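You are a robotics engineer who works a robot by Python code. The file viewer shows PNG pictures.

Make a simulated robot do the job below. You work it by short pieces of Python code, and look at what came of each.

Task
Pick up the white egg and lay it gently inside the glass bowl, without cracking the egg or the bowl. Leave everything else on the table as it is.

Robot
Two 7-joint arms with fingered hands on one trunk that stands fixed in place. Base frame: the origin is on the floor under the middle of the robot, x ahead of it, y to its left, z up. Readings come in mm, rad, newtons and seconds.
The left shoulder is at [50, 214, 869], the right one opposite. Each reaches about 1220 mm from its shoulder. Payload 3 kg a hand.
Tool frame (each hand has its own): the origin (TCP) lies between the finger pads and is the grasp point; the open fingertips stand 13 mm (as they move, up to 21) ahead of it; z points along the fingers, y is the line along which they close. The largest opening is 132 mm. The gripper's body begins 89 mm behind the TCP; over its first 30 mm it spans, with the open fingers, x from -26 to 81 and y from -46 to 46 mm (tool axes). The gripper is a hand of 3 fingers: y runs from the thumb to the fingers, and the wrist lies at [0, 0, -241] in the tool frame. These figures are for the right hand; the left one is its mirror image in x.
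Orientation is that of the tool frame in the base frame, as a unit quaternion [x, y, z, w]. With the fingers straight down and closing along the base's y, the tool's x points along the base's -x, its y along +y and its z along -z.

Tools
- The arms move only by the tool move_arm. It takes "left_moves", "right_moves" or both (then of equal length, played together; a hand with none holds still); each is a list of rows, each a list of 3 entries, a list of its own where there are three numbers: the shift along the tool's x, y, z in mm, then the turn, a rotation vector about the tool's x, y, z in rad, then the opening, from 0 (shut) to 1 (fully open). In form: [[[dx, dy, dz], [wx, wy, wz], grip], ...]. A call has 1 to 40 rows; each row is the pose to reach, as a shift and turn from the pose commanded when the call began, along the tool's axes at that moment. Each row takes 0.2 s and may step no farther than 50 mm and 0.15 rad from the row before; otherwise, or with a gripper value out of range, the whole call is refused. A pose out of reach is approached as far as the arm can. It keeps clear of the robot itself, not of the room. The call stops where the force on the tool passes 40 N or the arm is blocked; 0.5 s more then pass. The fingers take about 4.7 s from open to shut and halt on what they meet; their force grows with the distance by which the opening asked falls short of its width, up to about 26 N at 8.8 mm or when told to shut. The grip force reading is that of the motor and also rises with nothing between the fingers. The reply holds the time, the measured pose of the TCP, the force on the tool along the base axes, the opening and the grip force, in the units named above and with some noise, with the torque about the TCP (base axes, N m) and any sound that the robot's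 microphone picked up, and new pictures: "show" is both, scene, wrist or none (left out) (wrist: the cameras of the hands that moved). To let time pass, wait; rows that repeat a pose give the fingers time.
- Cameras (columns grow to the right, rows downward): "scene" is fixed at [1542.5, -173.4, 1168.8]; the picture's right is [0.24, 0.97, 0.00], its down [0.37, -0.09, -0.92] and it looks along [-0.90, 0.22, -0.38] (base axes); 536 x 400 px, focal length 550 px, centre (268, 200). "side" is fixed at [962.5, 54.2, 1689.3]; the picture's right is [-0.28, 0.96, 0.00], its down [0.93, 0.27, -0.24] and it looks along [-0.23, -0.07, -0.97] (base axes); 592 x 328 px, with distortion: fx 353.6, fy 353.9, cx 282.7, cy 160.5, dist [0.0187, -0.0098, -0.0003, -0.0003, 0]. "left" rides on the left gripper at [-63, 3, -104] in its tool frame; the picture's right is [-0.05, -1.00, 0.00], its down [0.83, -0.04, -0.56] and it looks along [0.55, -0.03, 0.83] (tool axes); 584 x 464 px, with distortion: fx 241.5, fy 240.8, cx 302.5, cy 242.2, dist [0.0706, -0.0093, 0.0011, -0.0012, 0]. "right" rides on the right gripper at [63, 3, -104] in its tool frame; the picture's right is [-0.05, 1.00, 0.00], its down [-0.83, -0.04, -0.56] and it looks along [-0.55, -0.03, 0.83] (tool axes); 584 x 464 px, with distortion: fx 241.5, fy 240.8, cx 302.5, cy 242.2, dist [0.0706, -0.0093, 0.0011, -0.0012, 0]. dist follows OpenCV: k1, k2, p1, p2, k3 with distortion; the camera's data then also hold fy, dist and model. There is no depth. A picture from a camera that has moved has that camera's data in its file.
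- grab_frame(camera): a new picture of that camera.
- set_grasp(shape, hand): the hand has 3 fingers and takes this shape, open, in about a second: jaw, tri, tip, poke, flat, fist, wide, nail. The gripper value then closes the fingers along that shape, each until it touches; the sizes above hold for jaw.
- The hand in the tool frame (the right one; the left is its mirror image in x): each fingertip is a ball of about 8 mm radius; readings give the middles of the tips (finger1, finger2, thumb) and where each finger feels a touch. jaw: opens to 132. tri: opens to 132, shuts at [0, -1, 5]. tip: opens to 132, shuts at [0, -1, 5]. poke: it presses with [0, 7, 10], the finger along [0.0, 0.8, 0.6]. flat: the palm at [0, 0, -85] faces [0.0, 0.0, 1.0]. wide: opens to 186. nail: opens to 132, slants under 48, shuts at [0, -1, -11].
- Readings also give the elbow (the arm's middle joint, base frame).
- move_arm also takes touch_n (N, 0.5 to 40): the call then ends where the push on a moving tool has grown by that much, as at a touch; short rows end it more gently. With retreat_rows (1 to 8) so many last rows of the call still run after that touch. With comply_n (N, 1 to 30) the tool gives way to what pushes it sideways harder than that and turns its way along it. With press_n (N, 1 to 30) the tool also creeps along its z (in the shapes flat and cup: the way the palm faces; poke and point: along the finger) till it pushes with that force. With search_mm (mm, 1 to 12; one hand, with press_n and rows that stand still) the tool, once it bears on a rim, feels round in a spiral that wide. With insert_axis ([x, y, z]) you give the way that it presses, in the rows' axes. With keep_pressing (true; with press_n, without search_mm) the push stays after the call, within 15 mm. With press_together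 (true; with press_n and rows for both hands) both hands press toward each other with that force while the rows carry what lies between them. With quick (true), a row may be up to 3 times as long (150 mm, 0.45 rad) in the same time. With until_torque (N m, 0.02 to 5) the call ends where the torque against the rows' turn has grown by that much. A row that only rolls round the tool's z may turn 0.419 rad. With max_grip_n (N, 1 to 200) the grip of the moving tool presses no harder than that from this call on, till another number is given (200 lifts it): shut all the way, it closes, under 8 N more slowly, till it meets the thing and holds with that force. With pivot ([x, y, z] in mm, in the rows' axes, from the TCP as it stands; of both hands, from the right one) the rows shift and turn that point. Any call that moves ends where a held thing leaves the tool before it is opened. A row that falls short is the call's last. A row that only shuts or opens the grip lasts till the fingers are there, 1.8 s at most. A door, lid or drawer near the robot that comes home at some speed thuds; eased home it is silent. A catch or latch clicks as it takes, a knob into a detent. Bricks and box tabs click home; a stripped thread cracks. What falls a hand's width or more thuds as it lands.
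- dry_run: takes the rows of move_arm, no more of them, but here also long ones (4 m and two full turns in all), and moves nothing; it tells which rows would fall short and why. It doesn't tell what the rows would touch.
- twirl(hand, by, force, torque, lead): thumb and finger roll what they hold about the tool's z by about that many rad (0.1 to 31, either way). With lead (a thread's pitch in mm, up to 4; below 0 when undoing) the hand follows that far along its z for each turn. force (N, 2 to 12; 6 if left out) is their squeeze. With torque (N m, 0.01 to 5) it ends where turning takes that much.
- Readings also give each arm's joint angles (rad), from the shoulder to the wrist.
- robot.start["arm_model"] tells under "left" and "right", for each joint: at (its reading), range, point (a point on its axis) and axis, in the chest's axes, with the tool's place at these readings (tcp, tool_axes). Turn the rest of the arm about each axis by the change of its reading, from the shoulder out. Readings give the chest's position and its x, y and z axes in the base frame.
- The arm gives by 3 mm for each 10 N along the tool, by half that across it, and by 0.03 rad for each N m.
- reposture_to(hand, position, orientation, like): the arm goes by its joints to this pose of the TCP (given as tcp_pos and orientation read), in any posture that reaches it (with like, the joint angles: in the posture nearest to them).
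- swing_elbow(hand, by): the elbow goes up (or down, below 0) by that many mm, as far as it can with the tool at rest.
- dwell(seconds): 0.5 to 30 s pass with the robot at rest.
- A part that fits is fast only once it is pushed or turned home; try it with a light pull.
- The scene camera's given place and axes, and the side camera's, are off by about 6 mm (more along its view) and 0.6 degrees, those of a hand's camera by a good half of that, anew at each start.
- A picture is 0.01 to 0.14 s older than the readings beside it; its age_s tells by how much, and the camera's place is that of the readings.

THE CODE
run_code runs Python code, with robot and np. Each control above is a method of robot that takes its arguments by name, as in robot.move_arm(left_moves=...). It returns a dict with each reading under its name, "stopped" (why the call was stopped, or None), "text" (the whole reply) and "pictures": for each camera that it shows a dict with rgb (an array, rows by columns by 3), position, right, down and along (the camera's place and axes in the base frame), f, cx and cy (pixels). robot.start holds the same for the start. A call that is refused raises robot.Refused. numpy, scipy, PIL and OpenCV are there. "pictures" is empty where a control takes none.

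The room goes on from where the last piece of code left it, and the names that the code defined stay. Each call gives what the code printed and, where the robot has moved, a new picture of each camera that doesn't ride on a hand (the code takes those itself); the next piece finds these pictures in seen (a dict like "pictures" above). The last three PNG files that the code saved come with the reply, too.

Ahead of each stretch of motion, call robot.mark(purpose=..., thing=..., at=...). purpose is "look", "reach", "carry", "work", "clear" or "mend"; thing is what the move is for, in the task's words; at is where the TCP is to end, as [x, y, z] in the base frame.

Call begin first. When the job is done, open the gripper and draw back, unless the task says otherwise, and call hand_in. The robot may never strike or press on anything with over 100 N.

Request:
begin()

```text
The code runs in /workdir/runs/start0.
clock: 0.0
left_tcp_pos: [592.2, 218.0, 975.2]
left_orientation: [0.0, 1.0, 0.001, 0.0]
left_ft_force: [0.4, 0.2, -0.3]
left_ft_torque: [0.01, 0.01, 0.0]
left_grip_width: 131.8
left_grip_force: 0.1
left_shape: jaw
left_fingertips: [[-12.6, 74.4, 4.5], [12.0, 73.4, 5.1], [-0.3, -74.6, 3.3]]
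left_joint angles: [-0.003, 0.141, 0.009, 0.379, -0.017, 0.4, 1.573]
left_elbow: [375.2, 218.9, 1390.7]
right_tcp_pos: [561.4, -287.4, 980.3]
right_orientation: [0.0, 1.0, -0.001, 0.0]
right_ft_force: [0.2, -0.3, -0.5]
right_ft_torque: [-0.01, -0.01, -0.03]
right_grip_width: 132.1
right_grip_force: 0.0
right_shape: jaw
right_fingertips: [[11.9, 74.3, 5.3], [-12.4, 74.3, 5.4], [0.4, -75.4, 3.6]]
right_joint angles: [0.141, 0.119, 0.002, 0.403, -0.003, 0.389, -1.712]
right_elbow: [350.5, -256.0, 1399.0]
chest position: [-0.6, 1.9, 953.3]
chest axes: [[1.0, 0.0, 0.0], [0.0, 1.0, 0.0], [0.0, 0.0, 1.0]]
at 0 s; pictures: scene, side
```

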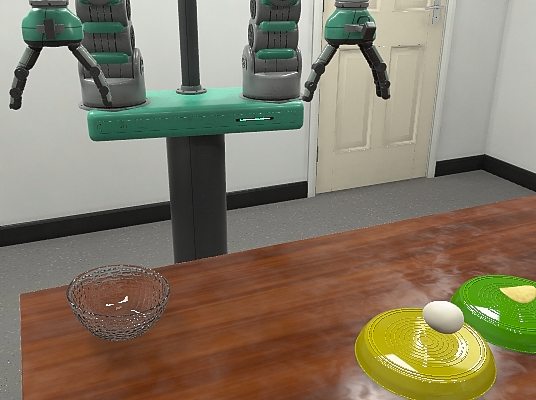

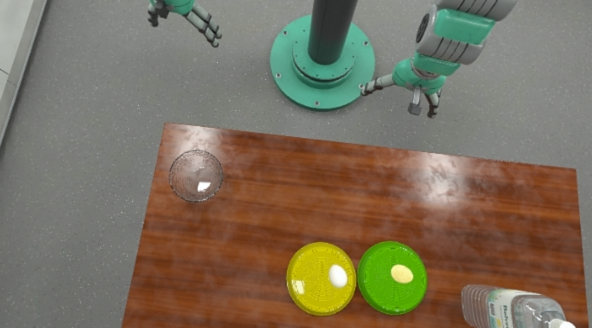

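```python
from PIL import Image
import cv2
st=robot.start
print(st.keys())
for k,v in st['pictures'].items():
    print(k,{a:b for a,b in v.items() if a!='rgb'})
print(st['arm_model'])
P={}
for c in ['scene','side','left','right']:
    r=robot.grab_frame(camera=c)
    P[c]=r['pictures'][c]
    print(c,{a:b for a,b in P[c].items() if a!='rgb'})
def save(p,name,box=None,s=2):
    im=Image.fromarray(p['rgb'] if isinstance(p,dict) else p)
    if box: im=im.crop(box)
    im.resize((im.width*s,im.height*s),Image.BICUBIC).save(name)
save(P['left'],'left.png');save(P['right'],'right.png');save(P['side'],'side.png',s=3)
```

```text
dict_keys(['stopped', 'text', 'clock', 'left_tcp_pos', 'left_orientation', 'left_ft_force', 'left_ft_torque', 'left_grip_width', 'left_grip_force', 'left_shape', 'left_fingertips', 'left_joint angles', 'left_elbow', 'right_tcp_pos', 'right_orientation', 'right_ft_force', 'right_ft_torque', 'right_grip_width', 'right_grip_force', 'right_shape', 'right_fingertips', 'right_joint angles', 'right_elbow', 'chest position', 'chest axes', 'pictures', 'arm_model'])
scene {'position': array([1542.5, -173.4, 1168.8]), 'right': array([0.2411, 0.9705, 0.    ]), 'down': array([ 0.3721, -0.0924, -0.9236]), 'along': array([-0.8964,  0.2226, -0.3834]), 'f': 549.5, 'cx': 268.0, 'cy': 200.0, 'age_s': 0.112}
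right {'position': array([ 498. , -282.7, 1083.8]), 'right': array([ 5.150e-02,  9.987e-01, -7.000e-04]), 'down': array([ 0.8306, -0.0425,  0.5552]), 'along': array([ 0.5544, -0.0292, -0.8318]), 'f': 241.5, 'cx': 302.5, 'cy': 242.2, 'fy': 240.8, 'dist': array([ 0.0706, -0.0093,  0.0011, -0.0012,  0.    ]), 'model': 'radial', 'age_s': 0.1}
left {'position': array([ 656.4,  220.6, 1078.9]), 'right': array([ 5.230e-02, -9.987e-01,  6.000e-04]), 'down': array([-0.8304, -0.0431,  0.5556]), 'along': array([-0.5547, -0.0296, -0.8315]), 'f': 241.5, 'cx': 302.5, 'cy': 242.2, 'fy': 240.8, 'dist': array([ 0.0706, -0.0093,  0.0011, -0.0012,  0.    ]), 'model': 'radial', 'age_s': 0.095}
side {'position': array([ 962.5,   54.2, 1689.3]), 'right': array([-0.2777,  0.9607,  0.    ]), 'down': array([ 0.9315,  0.2692, -0.2447]), 'along': array([-0.235 , -0.0679, -0.9696]), 'f': 353.6, 'cx': 282.7, 'cy': 160.5, 'fy': 353.9, 'dist': array([ 0.0187, -0.0098, -0.0003, -0.0003,  0.    ]), 'model': 'radial', 'age_s': 0.103}
{'left': {'at': [-0.00349, 0.1419, 0.00908, 0.37909, -0.01798, 0.39985, 1.57324], 'range': [[-2.46091, 2.46091], [-0.41888, 0.64577], [-0.62832, 0.62832], [-0.29671, 0.64577], [-2.86234, 2.86234], [-0.68068, 0.68068], [-3.00197, 3.00197]], 'point': [[50.0, 213.8, -85.0], [81.9, 213.6, 147.7], [144.5, 214.1, 285.7], [376.2, 217.5, 436.4], [446.8, 217.4, 409.0], [591.7, 217.0, 262.6], [591.7, 217.0, 202.6]], 'axis': [[0.0, 0.0, 1.0], [0.0107, 3.0, 0.0], [-1.8216, 0.0065, 0.8256], [-0.016, 3.9994, -0.0667], [-0.9319, 0.0023, 0.3627], [0.0075, 3.0, 0.0002], [-0.0001, -0.0001, 1.0]], 'slides': [False, False, False, False, False, False, False], 'tcp': [591.7, 217.0, 21.3], 'tool_axes': [[-1.0, 0.0, -0.0001], [0.0, 1.0, 0.0001], [0.0001, 0.0001, -1.0]]}, 'right': {'at': [0.14102, 0.11938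, 0.00157, 0.40369, -0.00314, 0.38973, -1.71182], 'range': [[-2.46091, 2.46091], [-0.41888, 0.64577], [-0.62832, 0.62832], [-0.29671, 0.64577], [-2.86234, 2.86234], [-0.68068, 0.68068], [-3.00197, 3.00197]], 'point': [[50.0, -213.7, -85.0], [76.7, -217.5, 148.8], [129.2, -225.1, 290.7], [351.2, -257.3, 446.5], [420.2, -267.1, 416.8], [561.0, -287.1, 267.2], [561.0, -287.1, 207.2]], 'axis': [[0.0, 0.0, -1.0], [0.4218, 2.9702, 0.0], [1.8545, -0.2633, -0.7012], [0.5666, 3.9596, 0.0115], [0.9111, -0.1293, -0.3913], [0.4213, 2.9703, -0.0001], [-0.0002, 0.0, -1.0]], 'slides': [False, False, False, False, False, False, False], 'tcp': [561.0, -287.1, 25.9], 'tool_axes': [[-1.0, -0.0001, 0.0002], [-0.0001, 1.0, 0.0], [-0.0002, 0.0, -1.0]]}}
scene {'position': array([1542.5, -173.4, 1168.8]), 'right': array([0.2411, 0.9705, 0.    ]), 'down': array([ 0.3721, -0.0924, -0.9236]), 'along': array([-0.8964,  0.2226, -0.3834]), 'f': 549.5, 'cx': 268.0, 'cy': 200.0, 'age_s': 0.112}
side {'position': array([ 962.5,   54.2, 1689.3]), 'right': array([-0.2777,  0.9607,  0.    ]), 'down': array([ 0.9315,  0.2692, -0.2447]), 'along': array([-0.235 , -0.0679, -0.9696]), 'f': 353.6, 'cx': 282.7, 'cy': 160.5, 'fy': 353.9, 'dist': array([ 0.0187, -0.0098, -0.0003, -0.0003,  0.    ]), 'model': 'radial', 'age_s': 0.103}
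left {'position': array([ 656.4,  220.6, 1078.9]), 'right': array([ 5.230e-02, -9.987e-01,  6.000e-04]), 'down': array([-0.8304, -0.0431,  0.5556]), 'along': array([-0.5547, -0.0296, -0.8315]), 'f': 241.5, 'cx': 302.5, 'cy': 242.2, 'fy': 240.8, 'dist': array([ 0.0706, -0.0093,  0.0011, -0.0012,  0.    ]), 'model': 'radial', 'age_s': 0.095}
right {'position': array([ 498. , -282.7, 1083.8]), 'right': array([ 5.150e-02,  9.987e-01, -7.000e-04]), 'down': array([ 0.8306, -0.0425,  0.5552]), 'along': array([ 0.5544, -0.0292, -0.8318]), 'f': 241.5, 'cx': 302.5, 'cy': 242.2, 'fy': 240.8, 'dist': array([ 0.0706, -0.0093,  0.0011, -0.0012,  0.    ]), 'model': 'radial', 'age_s': 0.1}
at 0 s; pictures: left.png, right.png, side.png
```

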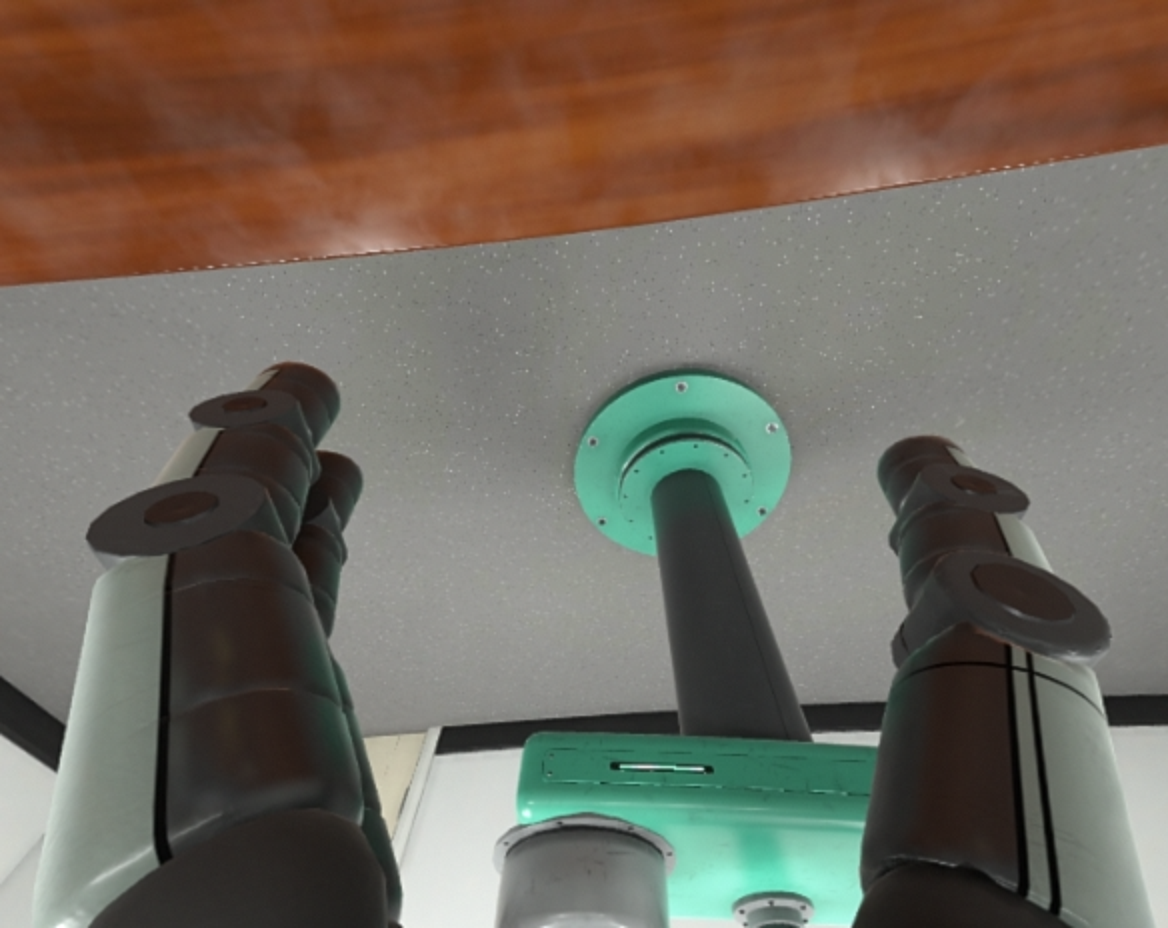

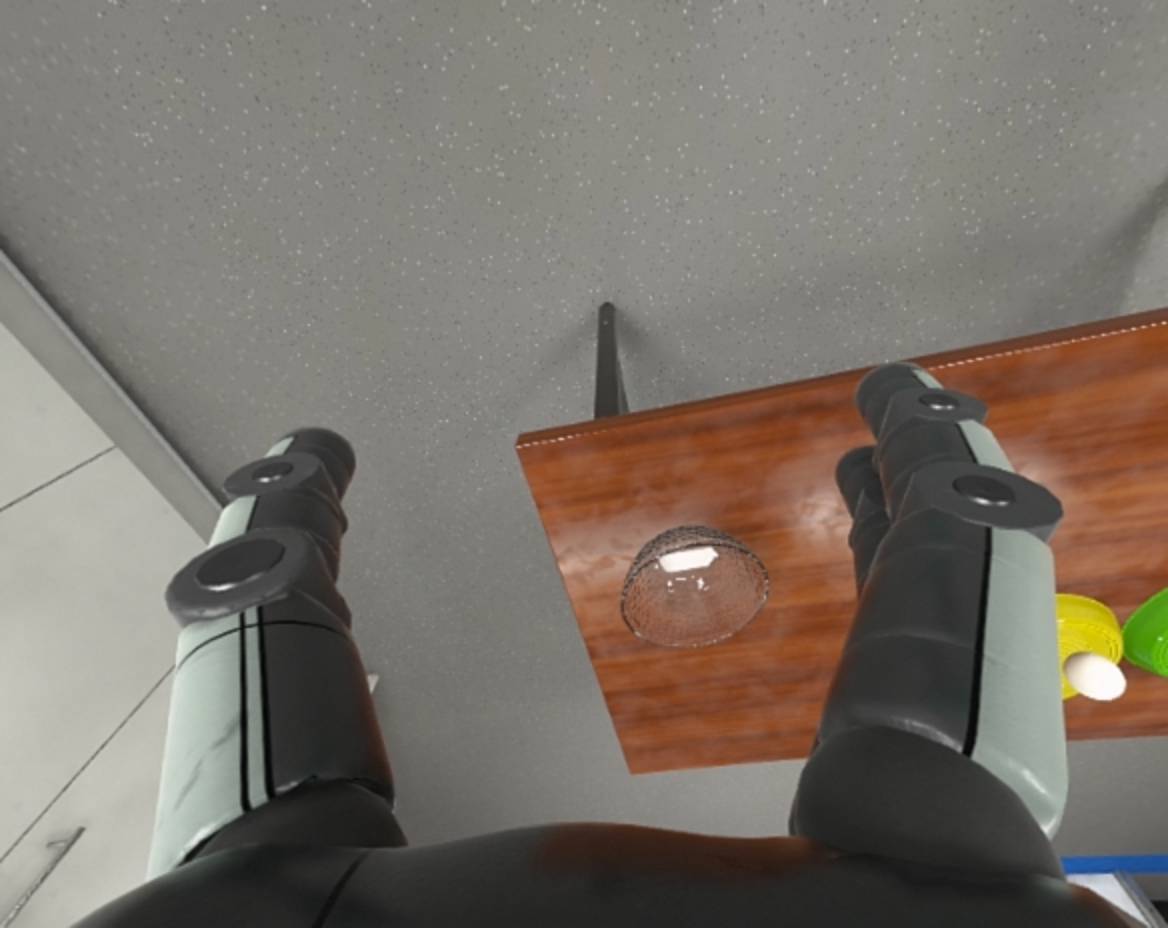

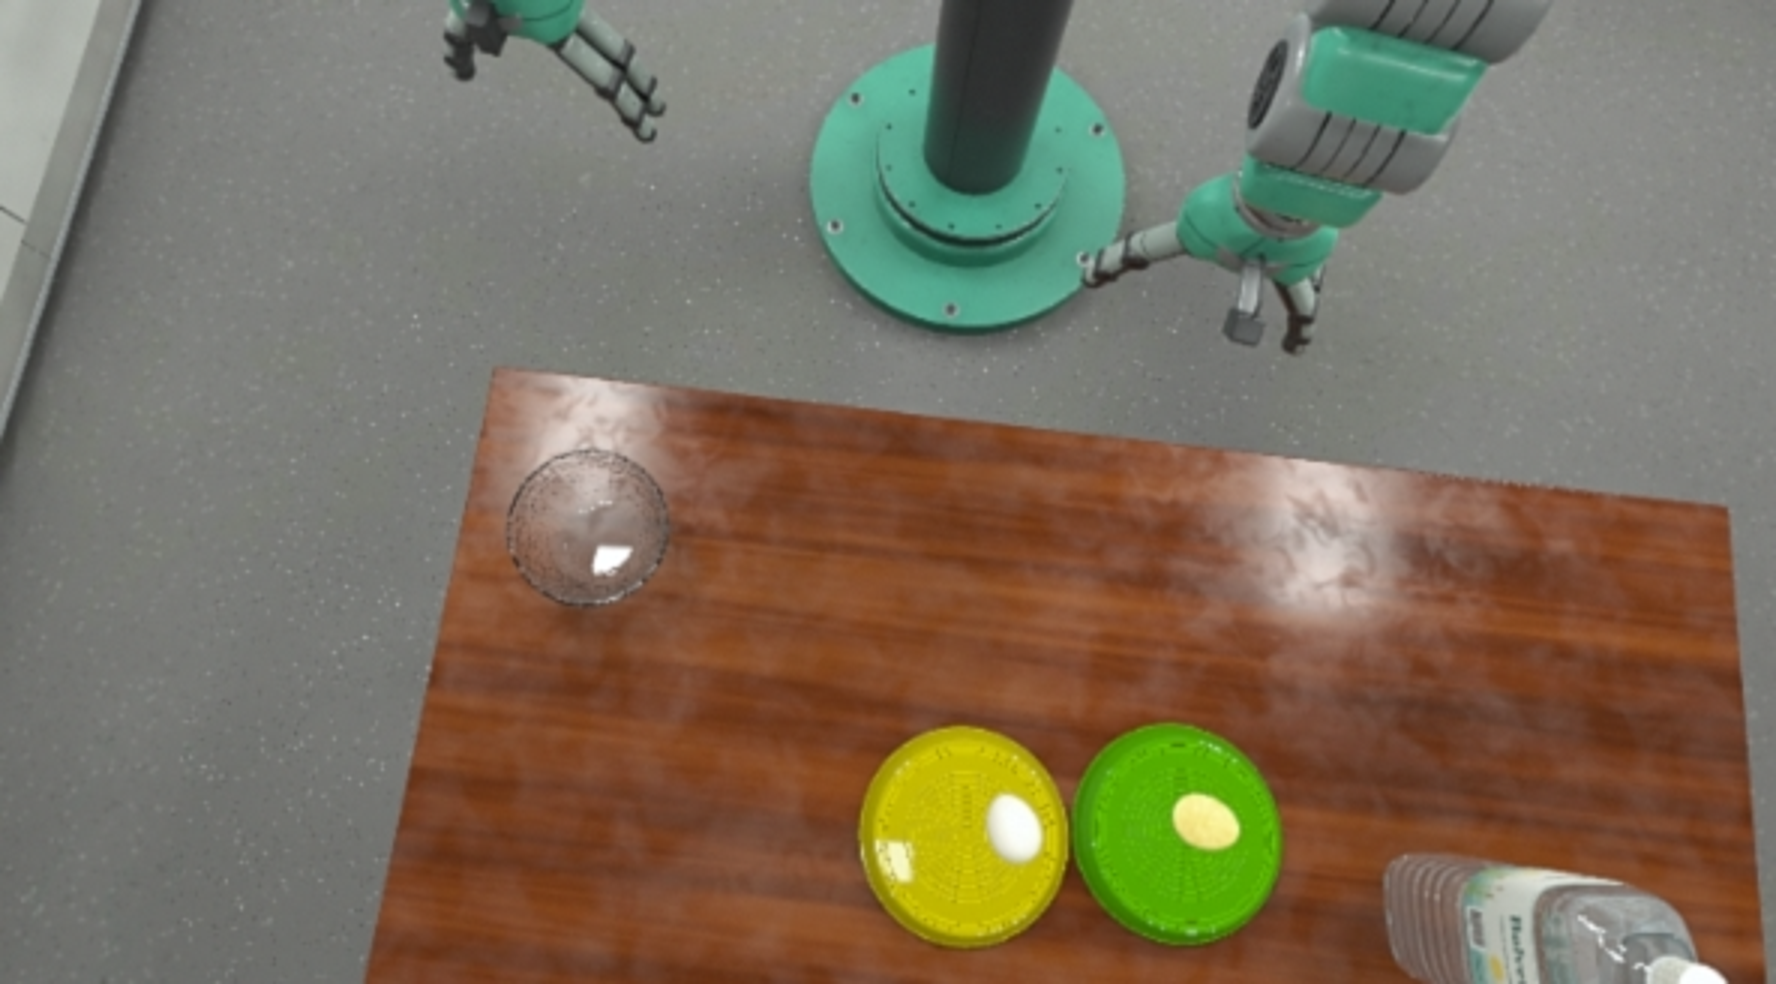

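```python
def avg(c,n=6):
    fs=[robot.grab_frame(camera=c)['pictures'][c] for _ in range(n)]
    p=dict(fs[-1]); p['rgb']=np.mean([f['rgb'].astype(float) for f in fs],0).round().astype(np.uint8)
    for k in ['position','right','down','along']: p[k]=np.mean([f[k] for f in fs],0)
    return p
for c in ['scene','side','right']: P[c]=avg(c,4)
def crop(p,box,s):
    im=Image.fromarray(p['rgb']).crop(box)
    return im.resize((im.width*s,im.height*s),Image.BICUBIC)
def mont(ims,name):
    W=sum(i.width for i in ims);H=max(i.height for i in ims)
    o=Image.new('RGB',(W,H));x=0
    for i in ims: o.paste(i,(x,0));x+=i.width
    o.save(name)
mont([crop(P['scene'],(410,285,480,355),8),crop(P['side'],(305,240,375,310),8),crop(P['right'],(514,295,584,365),8)],'egg.png')
mont([crop(P['scene'],(55,245,185,365),6),crop(P['side'],(160,140,235,215),6),crop(P['right'],(300,250,395,335),6)],'bowl.png')
save(P['scene'],'scene.png',s=3)
```

```text
at 0 s; pictures: egg.png, bowl.png, scene.png
```

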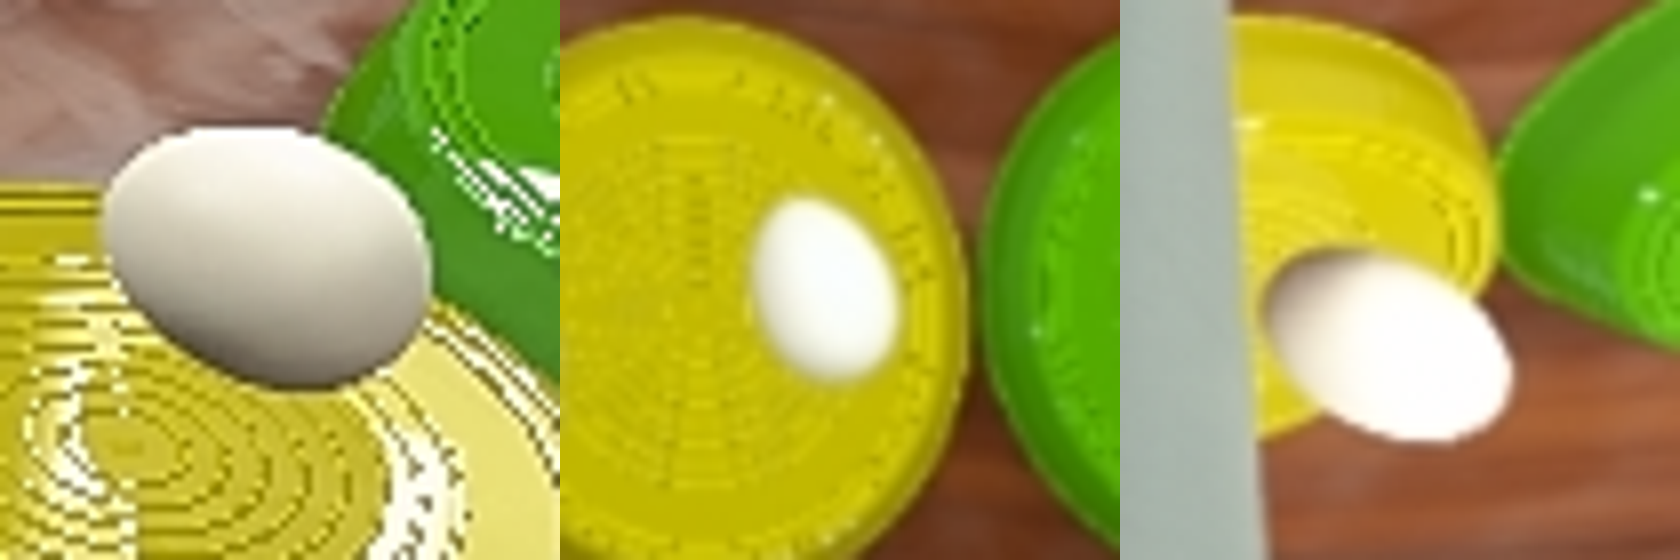

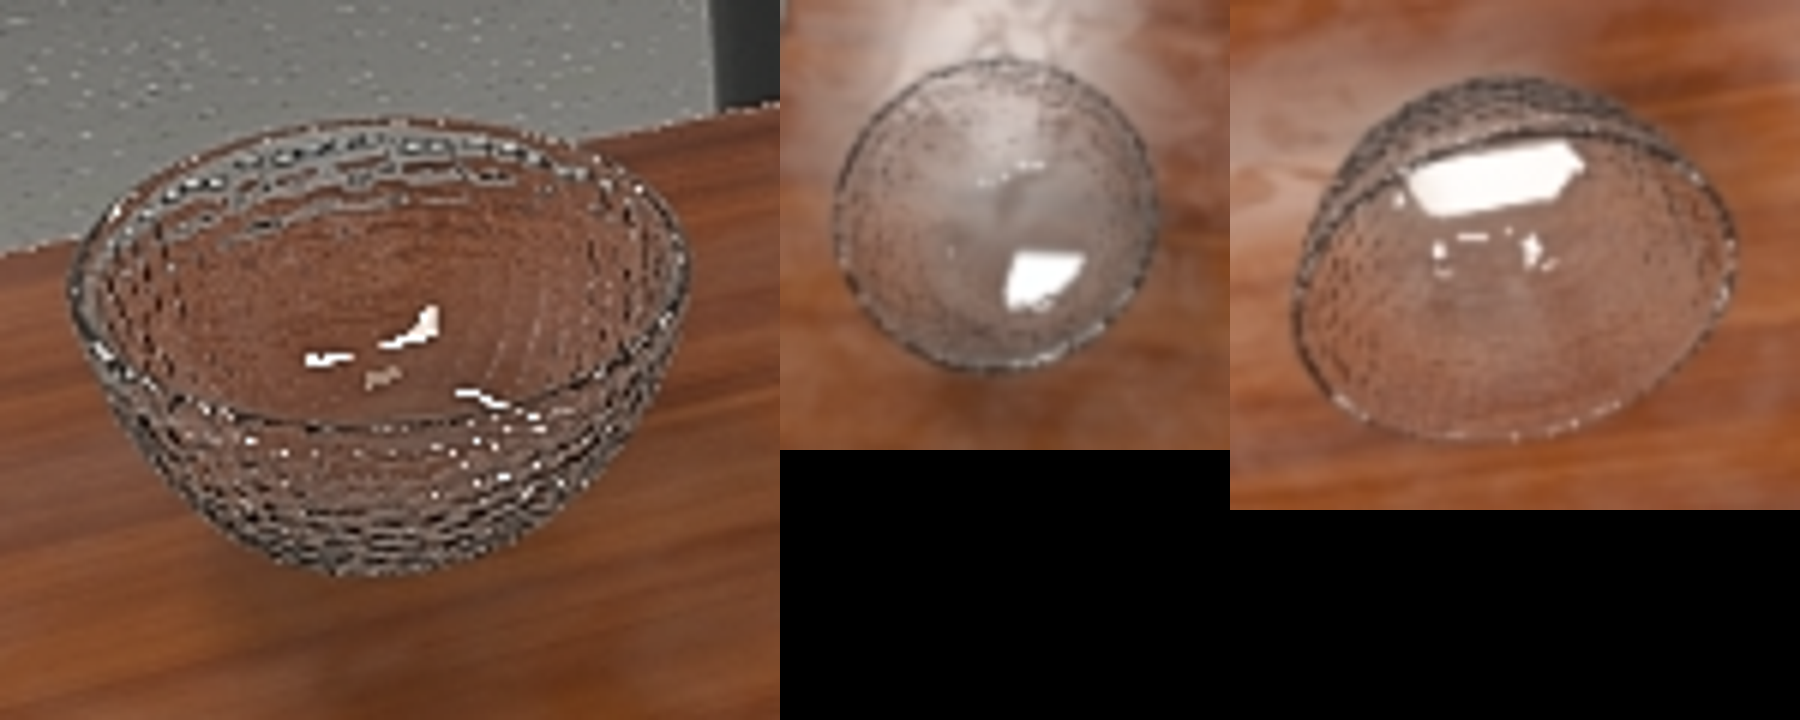

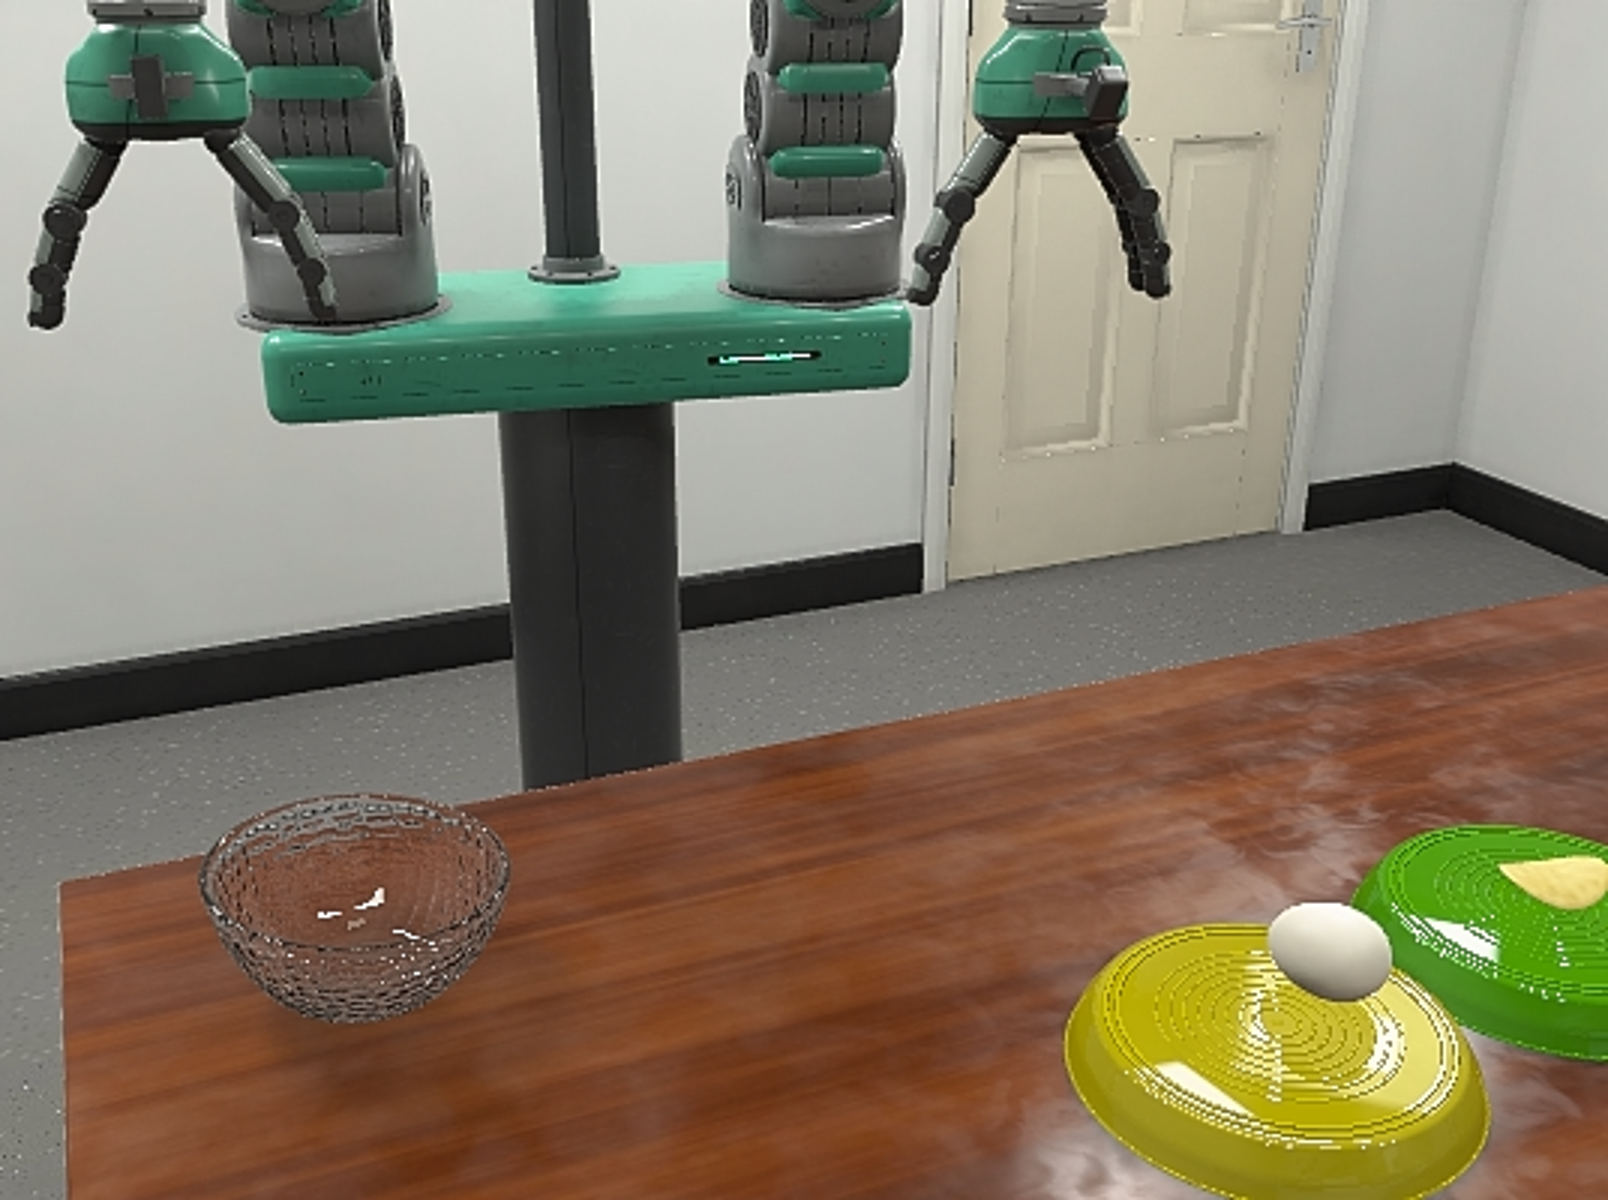

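```python
from scipy.optimize import least_squares
from scipy.spatial.transform import Rotation as Rot
def KD(p):
    return np.array([[p['f'],0,p['cx']],[0,p.get('fy',p['f']),p['cy']],[0,0,1.]]), np.array(p.get('dist',np.zeros(5)),float)
def Rm(p):
    M=np.array([p['right'],p['down'],p['along']],float); u,s,vt=np.linalg.svd(M); return u@vt
def ray(p,uv):
    K,D=KD(p)
    x=cv2.undistortPointsIter(np.array(uv,float).reshape(-1,1,2),K,D,None,None,(3,50,1e-9)).reshape(-1,2)
    d=np.c_[x,np.ones(len(x))]@Rm(p); d/=np.linalg.norm(d,axis=1)[:,None]
    return d if np.ndim(uv)>1 else d[0]
def proj(p,X):
    K,D=KD(p); Xc=(np.atleast_2d(X)-p['position'])@Rm(p).T
    return cv2.projectPoints(Xc.astype(float),np.zeros(3),np.zeros(3),K,D)[0].reshape(-1,2)
def tri(obs):
    A=np.zeros((3,3));b=np.zeros(3)
    for p,uv in obs:
        d=ray(p,uv);M=np.eye(3)-np.outer(d,d);A+=M;b+=M@p['position']
    X=np.linalg.solve(A,b)
    return X,[round(float(np.linalg.norm(np.cross(X-p['position'],ray(p,uv)))),1) for p,uv in obs]
def onz(p,uv,z):
    d=ray(p,uv)
    if d.ndim==1: return p['position']+d*(z-p['position'][2])/d[2]
    return p['position']+d*((z-p['position'][2])/d[:,2])[:,None]
np.set_printoptions(precision=2,suppress=True)
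sc,sd,rt=P['scene'],P['side'],P['right']
e=[(sc,(410+267/8,285+259/8)),(sd,(305+(826-560)/8,240+290/8)),(rt,(514+(1389-1120)/8,295+344/8))]
print('egg',tri(e),tri(e[:2]),tri(e[1:]),tri([e[0],e[2]]))
c=[(sc,(60/3,882/3)),(sd,(495/3,368/3)),(rt,(517/2,446/2))]
print('corner',tri(c),tri(c[:2]),tri(c[1:]))
rim={'scene':np.array([(68,290),(120,195),(250,132),(390,117),(520,132),(640,190),(690,270),(640,355),(520,412),(370,431),(210,412),(105,355)])/6+(55,245),
'side':(np.array([(833,215),(880,110),(1005,57),(1110,100),(1160,210),(1110,325),(995,377),(880,325)])-(780,0))/6+(160,140),
'right':(np.array([(1291,320),(1330,225),(1400,163),(1550,118),(1670,148),(1738,250),(1690,350),(1600,415),(1470,443),(1345,412)])-(1230,0))/6+(300,250)}
def f(x,ks):
    return np.concatenate([np.linalg.norm(onz(P[k],rim[k],x[2])[:,:2]-x[:2],axis=1)-x[3] for k in ks])
for ks in [list(rim),['scene','side'],['scene','right'],['side','right']]:
    s=least_squares(f,[750,-280,700,70],args=(ks,));print(ks,s.x,np.std(s.fun))
```

```text
egg (array([990.11, 208.38, 741.53]), [5.0, 4.6, 4.8]) (array([986.27, 210.69, 732.53]), [1.1, 1.1]) (array([986.38, 205.88, 749.14]), [1.6, 1.6]) (array([994.25, 208.55, 741.81]), [3.8, 3.8])
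corner (array([ 710.19, -378.59,  693.5 ]), [3.1, 6.0, 3.8]) (array([ 706.32, -382.12,  689.5 ]), [3.7, 3.7]) (array([ 708.52, -376.8 ,  701.77]), [3.8, 3.8])
['scene', 'side', 'right'] [ 846.98 -218.19  759.38   70.98] 5.009601843419053
['scene', 'side'] [ 841.29 -219.68  755.09   71.92] 4.811429992394384
['scene', 'right'] [ 849.03 -216.78  759.49   70.43] 4.582775286181832
['side', 'right'] [ 842.08 -219.16  766.05   70.06] 3.110570350962934
at 0 s; pictures: none, as the robot has not moved
```

```python
from scipy import ndimage as ndi
def egg_outline(p,c,rmax,n=48):
    im=p['rgb'].astype(float)
    sat=(im.max(2)-im.min(2))/(im.max(2)+1)
    pts=[]
    for a in np.linspace(0,2*np.pi,n,endpoint=False):
        rr=np.arange(2,rmax,0.1)
        u=c[0]-.5+rr*np.cos(a);v=c[1]-.5+rr*np.sin(a)
        s=ndi.map_coordinates(sat,[v,u],order=1)
        i=np.argmax(s>0.5)
        if s[i]>0.5: pts.append((u[i]+.5,v[i]+.5))
    return np.array(pts)
O={'side':egg_outline(sd,e[1][1],16),'right':egg_outline(rt,e[2][1],20),
 'scene':np.array([(102,215),(125,165),(180,135),(250,127),(330,138),(395,185),(432,275),(410,345),(360,385),(305,392),(220,370),(150,320),(112,265)])/8+(410,285)}
def ell_res(p,uv,c,yaw,a,b,pitch=0):
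    ax=np.array([np.cos(yaw)*np.cos(pitch),np.sin(yaw)*np.cos(pitch),np.sin(pitch)])
    S=np.eye(3)/b+np.outer(ax,ax)*(1/a-1/b)
    o=S@(p['position']-c);d=ray(p,uv)@S;d/=np.linalg.norm(d,axis=1)[:,None]
    return (np.linalg.norm(np.cross(o,d),axis=1)-1)*b
def f(x):
    r=[]
    for i,k in enumerate(O):
        r+=[ell_res(P[k],O[k],x[:3]+x[6+3*i:9+3*i],*x[3:6])/0.7,x[6+3*i:9+3*i]/8]
    return np.concatenate(r)
s=least_squares(f,[990,208,740,.6,29,22]+[0]*9);print(s.x,np.degrees(s.x[3]),np.std(s.fun))
R0=Rot.from_quat([0,1,0,0])
def ori(yaw,lean=0,leandir=0):
    # lean: fingers point outward along leandir
    a=np.array([np.sin(leandir),-np.cos(leandir),0])
    return Rot.from_rotvec(a*lean)*Rot.from_euler('z',yaw)*R0
cur=dict(p=np.array(st['left_tcp_pos']),R=Rot.from_quat(st['left_orientation']))
def row(p,R,g):
    return [list(map(float,cur['R'].inv().apply(np.array(p,float)-cur['p']))),list(map(float,(cur['R'].inv()*R).as_rotvec())),float(g)]
for lean in [0,0.15,0.3]:
    Re=ori(s.x[3],lean,s.x[3]); Rb=ori(-.3,lean,-.3)
    r=robot.dry_run(left_moves=[row([980,208,860],Re,.6),row([990,208,740],Re,.6),row([980,208,840],Re,.6),row([846,-218,830],Rb,.6),row([846,-218,720],Rb,.6)])
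    print(lean,r['text'])
```

```text
[984.29 206.95 746.45   0.59  28.22  22.22   1.1   -1.77  10.53   0.69
  -6.02   5.63  -1.79   7.79 -16.16] 34.07833899504523 0.7247939842022995
0 left hand would fall short: row 1, 2, 3, 4, 5 (row 1: joint 6 at its end (1 is at the shoulder); short by 146.0 mm and 0.209 rad; no clear posture reaches the last pose from here; it does with the tool turned by [-0.157, -0.506, 0.0] rad about the base axes)
left fingertips at the last pose, as now bent (base frame): [[879.0, -152.0, 716.0], [856.0, -145.0, 716.0], [823.0, -291.0, 717.0]]
0.15 left hand would fall short: row 1, 2, 3, 4, 5 (row 1: the arm can't take that pose from this posture; short by 114.0 mm and 0.175 rad; no clear posture reaches the last pose from here; it does with the tool turned by [-0.07, -0.244, 0.0] rad about the base axes)
left fingertips at the last pose, as now bent (base frame): [[879.0, -152.0, 717.0], [857.0, -145.0, 714.0], [824.0, -291.0, 717.0]]
0.3 left hand would fall short: row 1, 2, 3, 4, 5 (row 1: the arm can't take that pose from this posture; short by 76.0 mm and 0.122 rad; no clear posture reaches the last pose from here; it does with the tool turned by [-0.244, 0.07, -0.07] rad about the base axes)
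left fingertips at the last pose, as now bent (base frame): [[880.0, -153.0, 719.0], [858.0, -146.0, 712.0], [824.0, -291.0, 717.0]]
at 0 s; pictures: scene, side
```

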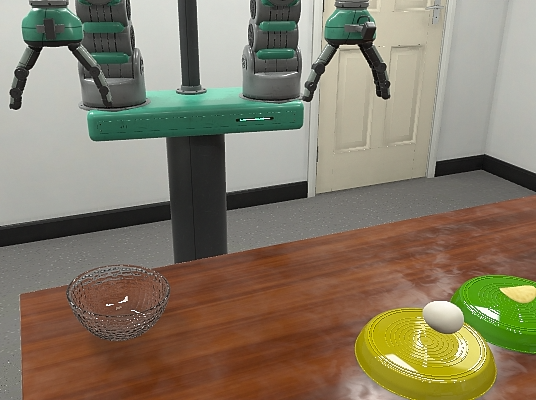

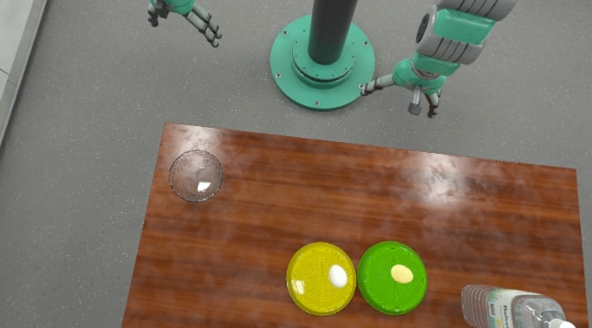

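```python
yawE=0.6
def short(r): return r['text'].split('\n')[0][:260]
for lean in [0.4,0.5,0.6,0.7,0.8,0.9]:
  for ld in [0,0.3,yawE]:
    Re=ori(yawE,lean,ld)
    r=robot.dry_run(left_moves=[row([988,208,741],Re,.6)])
    print('egg',lean,ld,short(r))
for lean in [0.4,0.5,0.55,0.6,0.7]:
    Rb=ori(-.5,lean,-.5)
    r=robot.dry_run(left_moves=[row([846,-218,830],Rb,.6),row([846,-218,720],Rb,.6)])
    print('bowl',lean,short(r))
```

```text
egg 0.4 0 left hand would fall short: row 1 (row 1: the arm can't take that pose from this posture; short by 20.0 mm and 0.035 rad; no clear posture reaches the last pose from here; it does with the tool turned by [-0.192, -0.14, -0.087] rad about the base axes)
egg 0.4 0.3 left hand would fall short: row 1 (row 1: the arm can't take that pose from this posture; short by 27.0 mm and 0.035 rad; no clear posture reaches the last pose from here; it does with the tool turned by [-0.192, -0.14, -0.105] rad about the base axes)
egg 0.4 0.6 left hand would fall short: row 1 (row 1: the arm can't take that pose from this posture; short by 49.0 mm and 0.07 rad; no clear posture reaches the last pose from here; it does with the tool turned by [-0.192, -0.14, -0.105] rad about the base axes)
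egg 0.5 0 every row is in reach
egg 0.5 0.3 every row is in reach
egg 0.5 0.6 left hand would fall short: row 1 (row 1: the arm can't take that pose from this posture; short by 22.0 mm and 0.035 rad; no clear posture reaches the last pose from here; it does with the tool turned by [-0.192, -0.122, -0.122] rad about the base axes)
egg 0.6 0 every row is in reach
egg 0.6 0.3 every row is in reach
egg 0.6 0.6 every row is in reach
egg 0.7 0 every row is in reach
egg 0.7 0.3 every row is in reach
egg 0.7 0.6 every row is in reach
egg 0.8 0 every row is in reach
egg 0.8 0.3 every row is in reach
egg 0.8 0.6 every row is in reach
egg 0.9 0 every row is in reach
egg 0.9 0.3 every row is in reach
egg 0.9 0.6 every row is in reach
bowl 0.4 every row is in reach
bowl 0.5 every row is in reach
bowl 0.55 every row is in reach
bowl 0.6 every row is in reach
bowl 0.7 every row is in reach
at 0 s; pictures: scene, side
```

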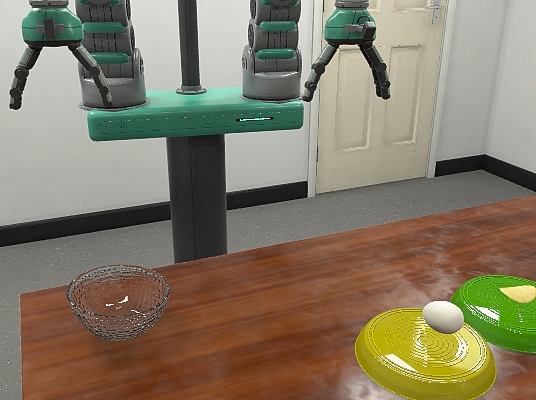

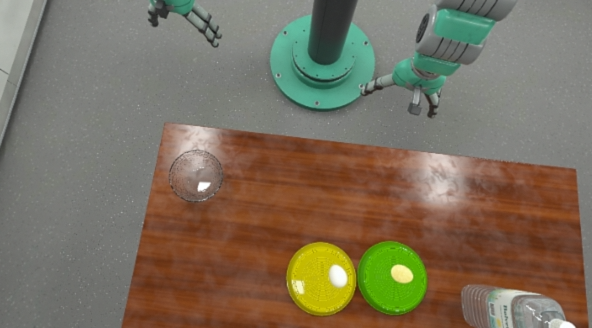

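```python
from scipy.spatial.transform import Slerp
for lean in [0.25,0.3,0.33,0.36,0.4]:
    Rb=ori(-.5,lean,-.5)
    for z in [800,725]:
        r=robot.dry_run(left_moves=[row([846,-218,z],Rb,.6)])
        print('bowl',lean,z,short(r)[:150])
def ease(t): return t*t*(3-2*t)
def bez(C,t):
    C=[np.array(c,float) for c in C]
    while len(C)>1: C=[a*(1-t)+b*t for a,b in zip(C[:-1],C[1:])]
    return C[0]
def path(ctrl,R,g,n,easing=ease):
    sl=Slerp([0,1],Rot.concatenate([cur['R'],R]))
    ts=[easing((i+1)/n) for i in range(n)]
    return [row(bez([cur['p']]+list(ctrl),t),sl(t),g) for t in ts]
def steps(rows):
    a=np.array([[0,0,0]]+[r[0] for r in rows]);b=np.array([[0,0,0]]+[r[1] for r in rows])
    return np.linalg.norm(np.diff(a,axis=0),axis=1).max(),np.linalg.norm(np.diff(b,axis=0),axis=1).max()
E=np.array([987,208,742.]);Re=ori(0.58,0.62,0.58)
A=E-Re.apply([0,0,85])
rows=path([A+np.array([-70,-25,110]),A],Re,0.55,16)
print(A,steps(rows),robot.dry_run(left_moves=rows+[row(E,Re,.55)])['text'])
```

```text
bowl 0.25 800 left hand would fall short: row 1 (row 1: the arm can't take that pose from this posture; short by 38.0 mm and 0.035 rad; no clear posture reaches the
bowl 0.25 725 left hand would fall short: row 1 (row 1: the arm can't take that pose from this posture; short by 34.0 mm and 0.035 rad; no clear posture reaches the
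bowl 0.3 800 left hand would fall short: row 1 (row 1: the arm can't take that pose from this posture; short by 16.0 mm and 0.017 rad; no clear posture reaches the
bowl 0.3 725 left hand would fall short: row 1 (row 1: the arm can't take that pose from this posture; short by 11.0 mm and 0.017 rad; no clear posture reaches the
bowl 0.33 800 every row is in reach
bowl 0.33 725 every row is in reach
bowl 0.36 800 every row is in reach
bowl 0.36 725 every row is in reach
bowl 0.4 800 every row is in reach
bowl 0.4 725 every row is in reach
[945.69 180.93 811.18] (np.float64(40.291342275354005), np.float64(0.07853829545248514)) every row is in reach
left fingertips at the last pose, as now bent (base frame): [[957.0, 275.0, 745.0], [940.0, 265.0, 731.0], [1030.0, 145.0, 739.0]]
at 0 s; pictures: scene, side
```

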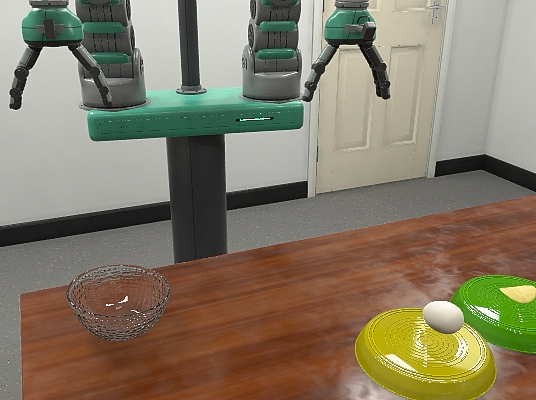

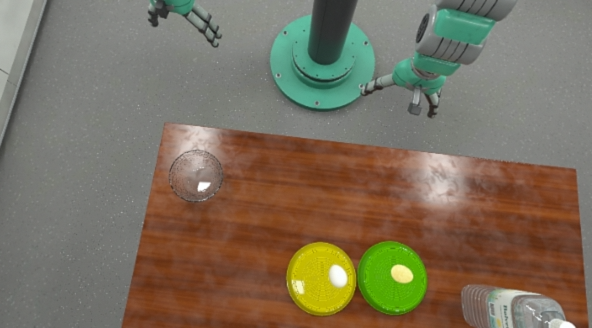

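```python
P['left']=avg('left',3)
P0=dict(P)
robot.mark(purpose="reach",thing="white egg",at=[float(v) for v in E])
r=robot.move_arm(left_moves=rows);print(r['text'])
cur=dict(p=A.copy(),R=Re)
r1=r
P1={c:avg(c,4) for c in ['scene','side','left','right']}
save(P1['left'],'left.png')
mont([crop(P1['scene'],(330,180,510,370),5),crop(P1['side'],(270,190,390,320),7)],'egg.png')
print(proj(P1['left'],E)*2)
```

```text
clock: 3.6
left_tcp_pos: [944.3, 179.4, 812.1]
left_orientation: [-0.274, 0.913, 0.086, 0.291]
left_ft_force: [-0.7, 0.5, 0.1]
left_ft_torque: [-0.01, 0.0, -0.03]
left_grip_width: 72.8
left_grip_force: 0.0
left_shape: jaw
left_fingertips: [[-12.2, 44.5, 5.1], [12.0, 44.1, 5.2], [-0.1, -45.3, 5.1]]
left_joint angles: [0.12, 0.443, -0.215, 0.105, -0.442, 0.335, 2.639]
left_elbow: [573.7, 135.4, 1121.1]
right_tcp_pos: [561.3, -287.4, 980.3]
right_orientation: [0.0, 1.0, -0.001, 0.0]
right_ft_force: [0.4, 0.6, 0.6]
right_ft_torque: [0.02, 0.04, -0.02]
right_grip_width: 132.1
right_grip_force: 0.1
right_shape: jaw
right_fingertips: [[11.9, 74.3, 5.3], [-12.4, 74.3, 5.4], [0.4, -75.4, 3.6]]
right_joint angles: [0.141, 0.119, 0.002, 0.403, -0.003, 0.389, -1.712]
right_elbow: [350.5, -256.0, 1399.0]
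left joints allow a turn about the tool's z of: [5.585, -0.349]
chest position: [-0.6, 1.9, 953.3]
chest axes: [[1.0, 0.0, 0.0], [0.0, 1.0, 0.0], [0.0, 0.0, 1.0]]
[[603.48 348.18]]
at 4 s; pictures: scene, side, left.png, egg.png
```

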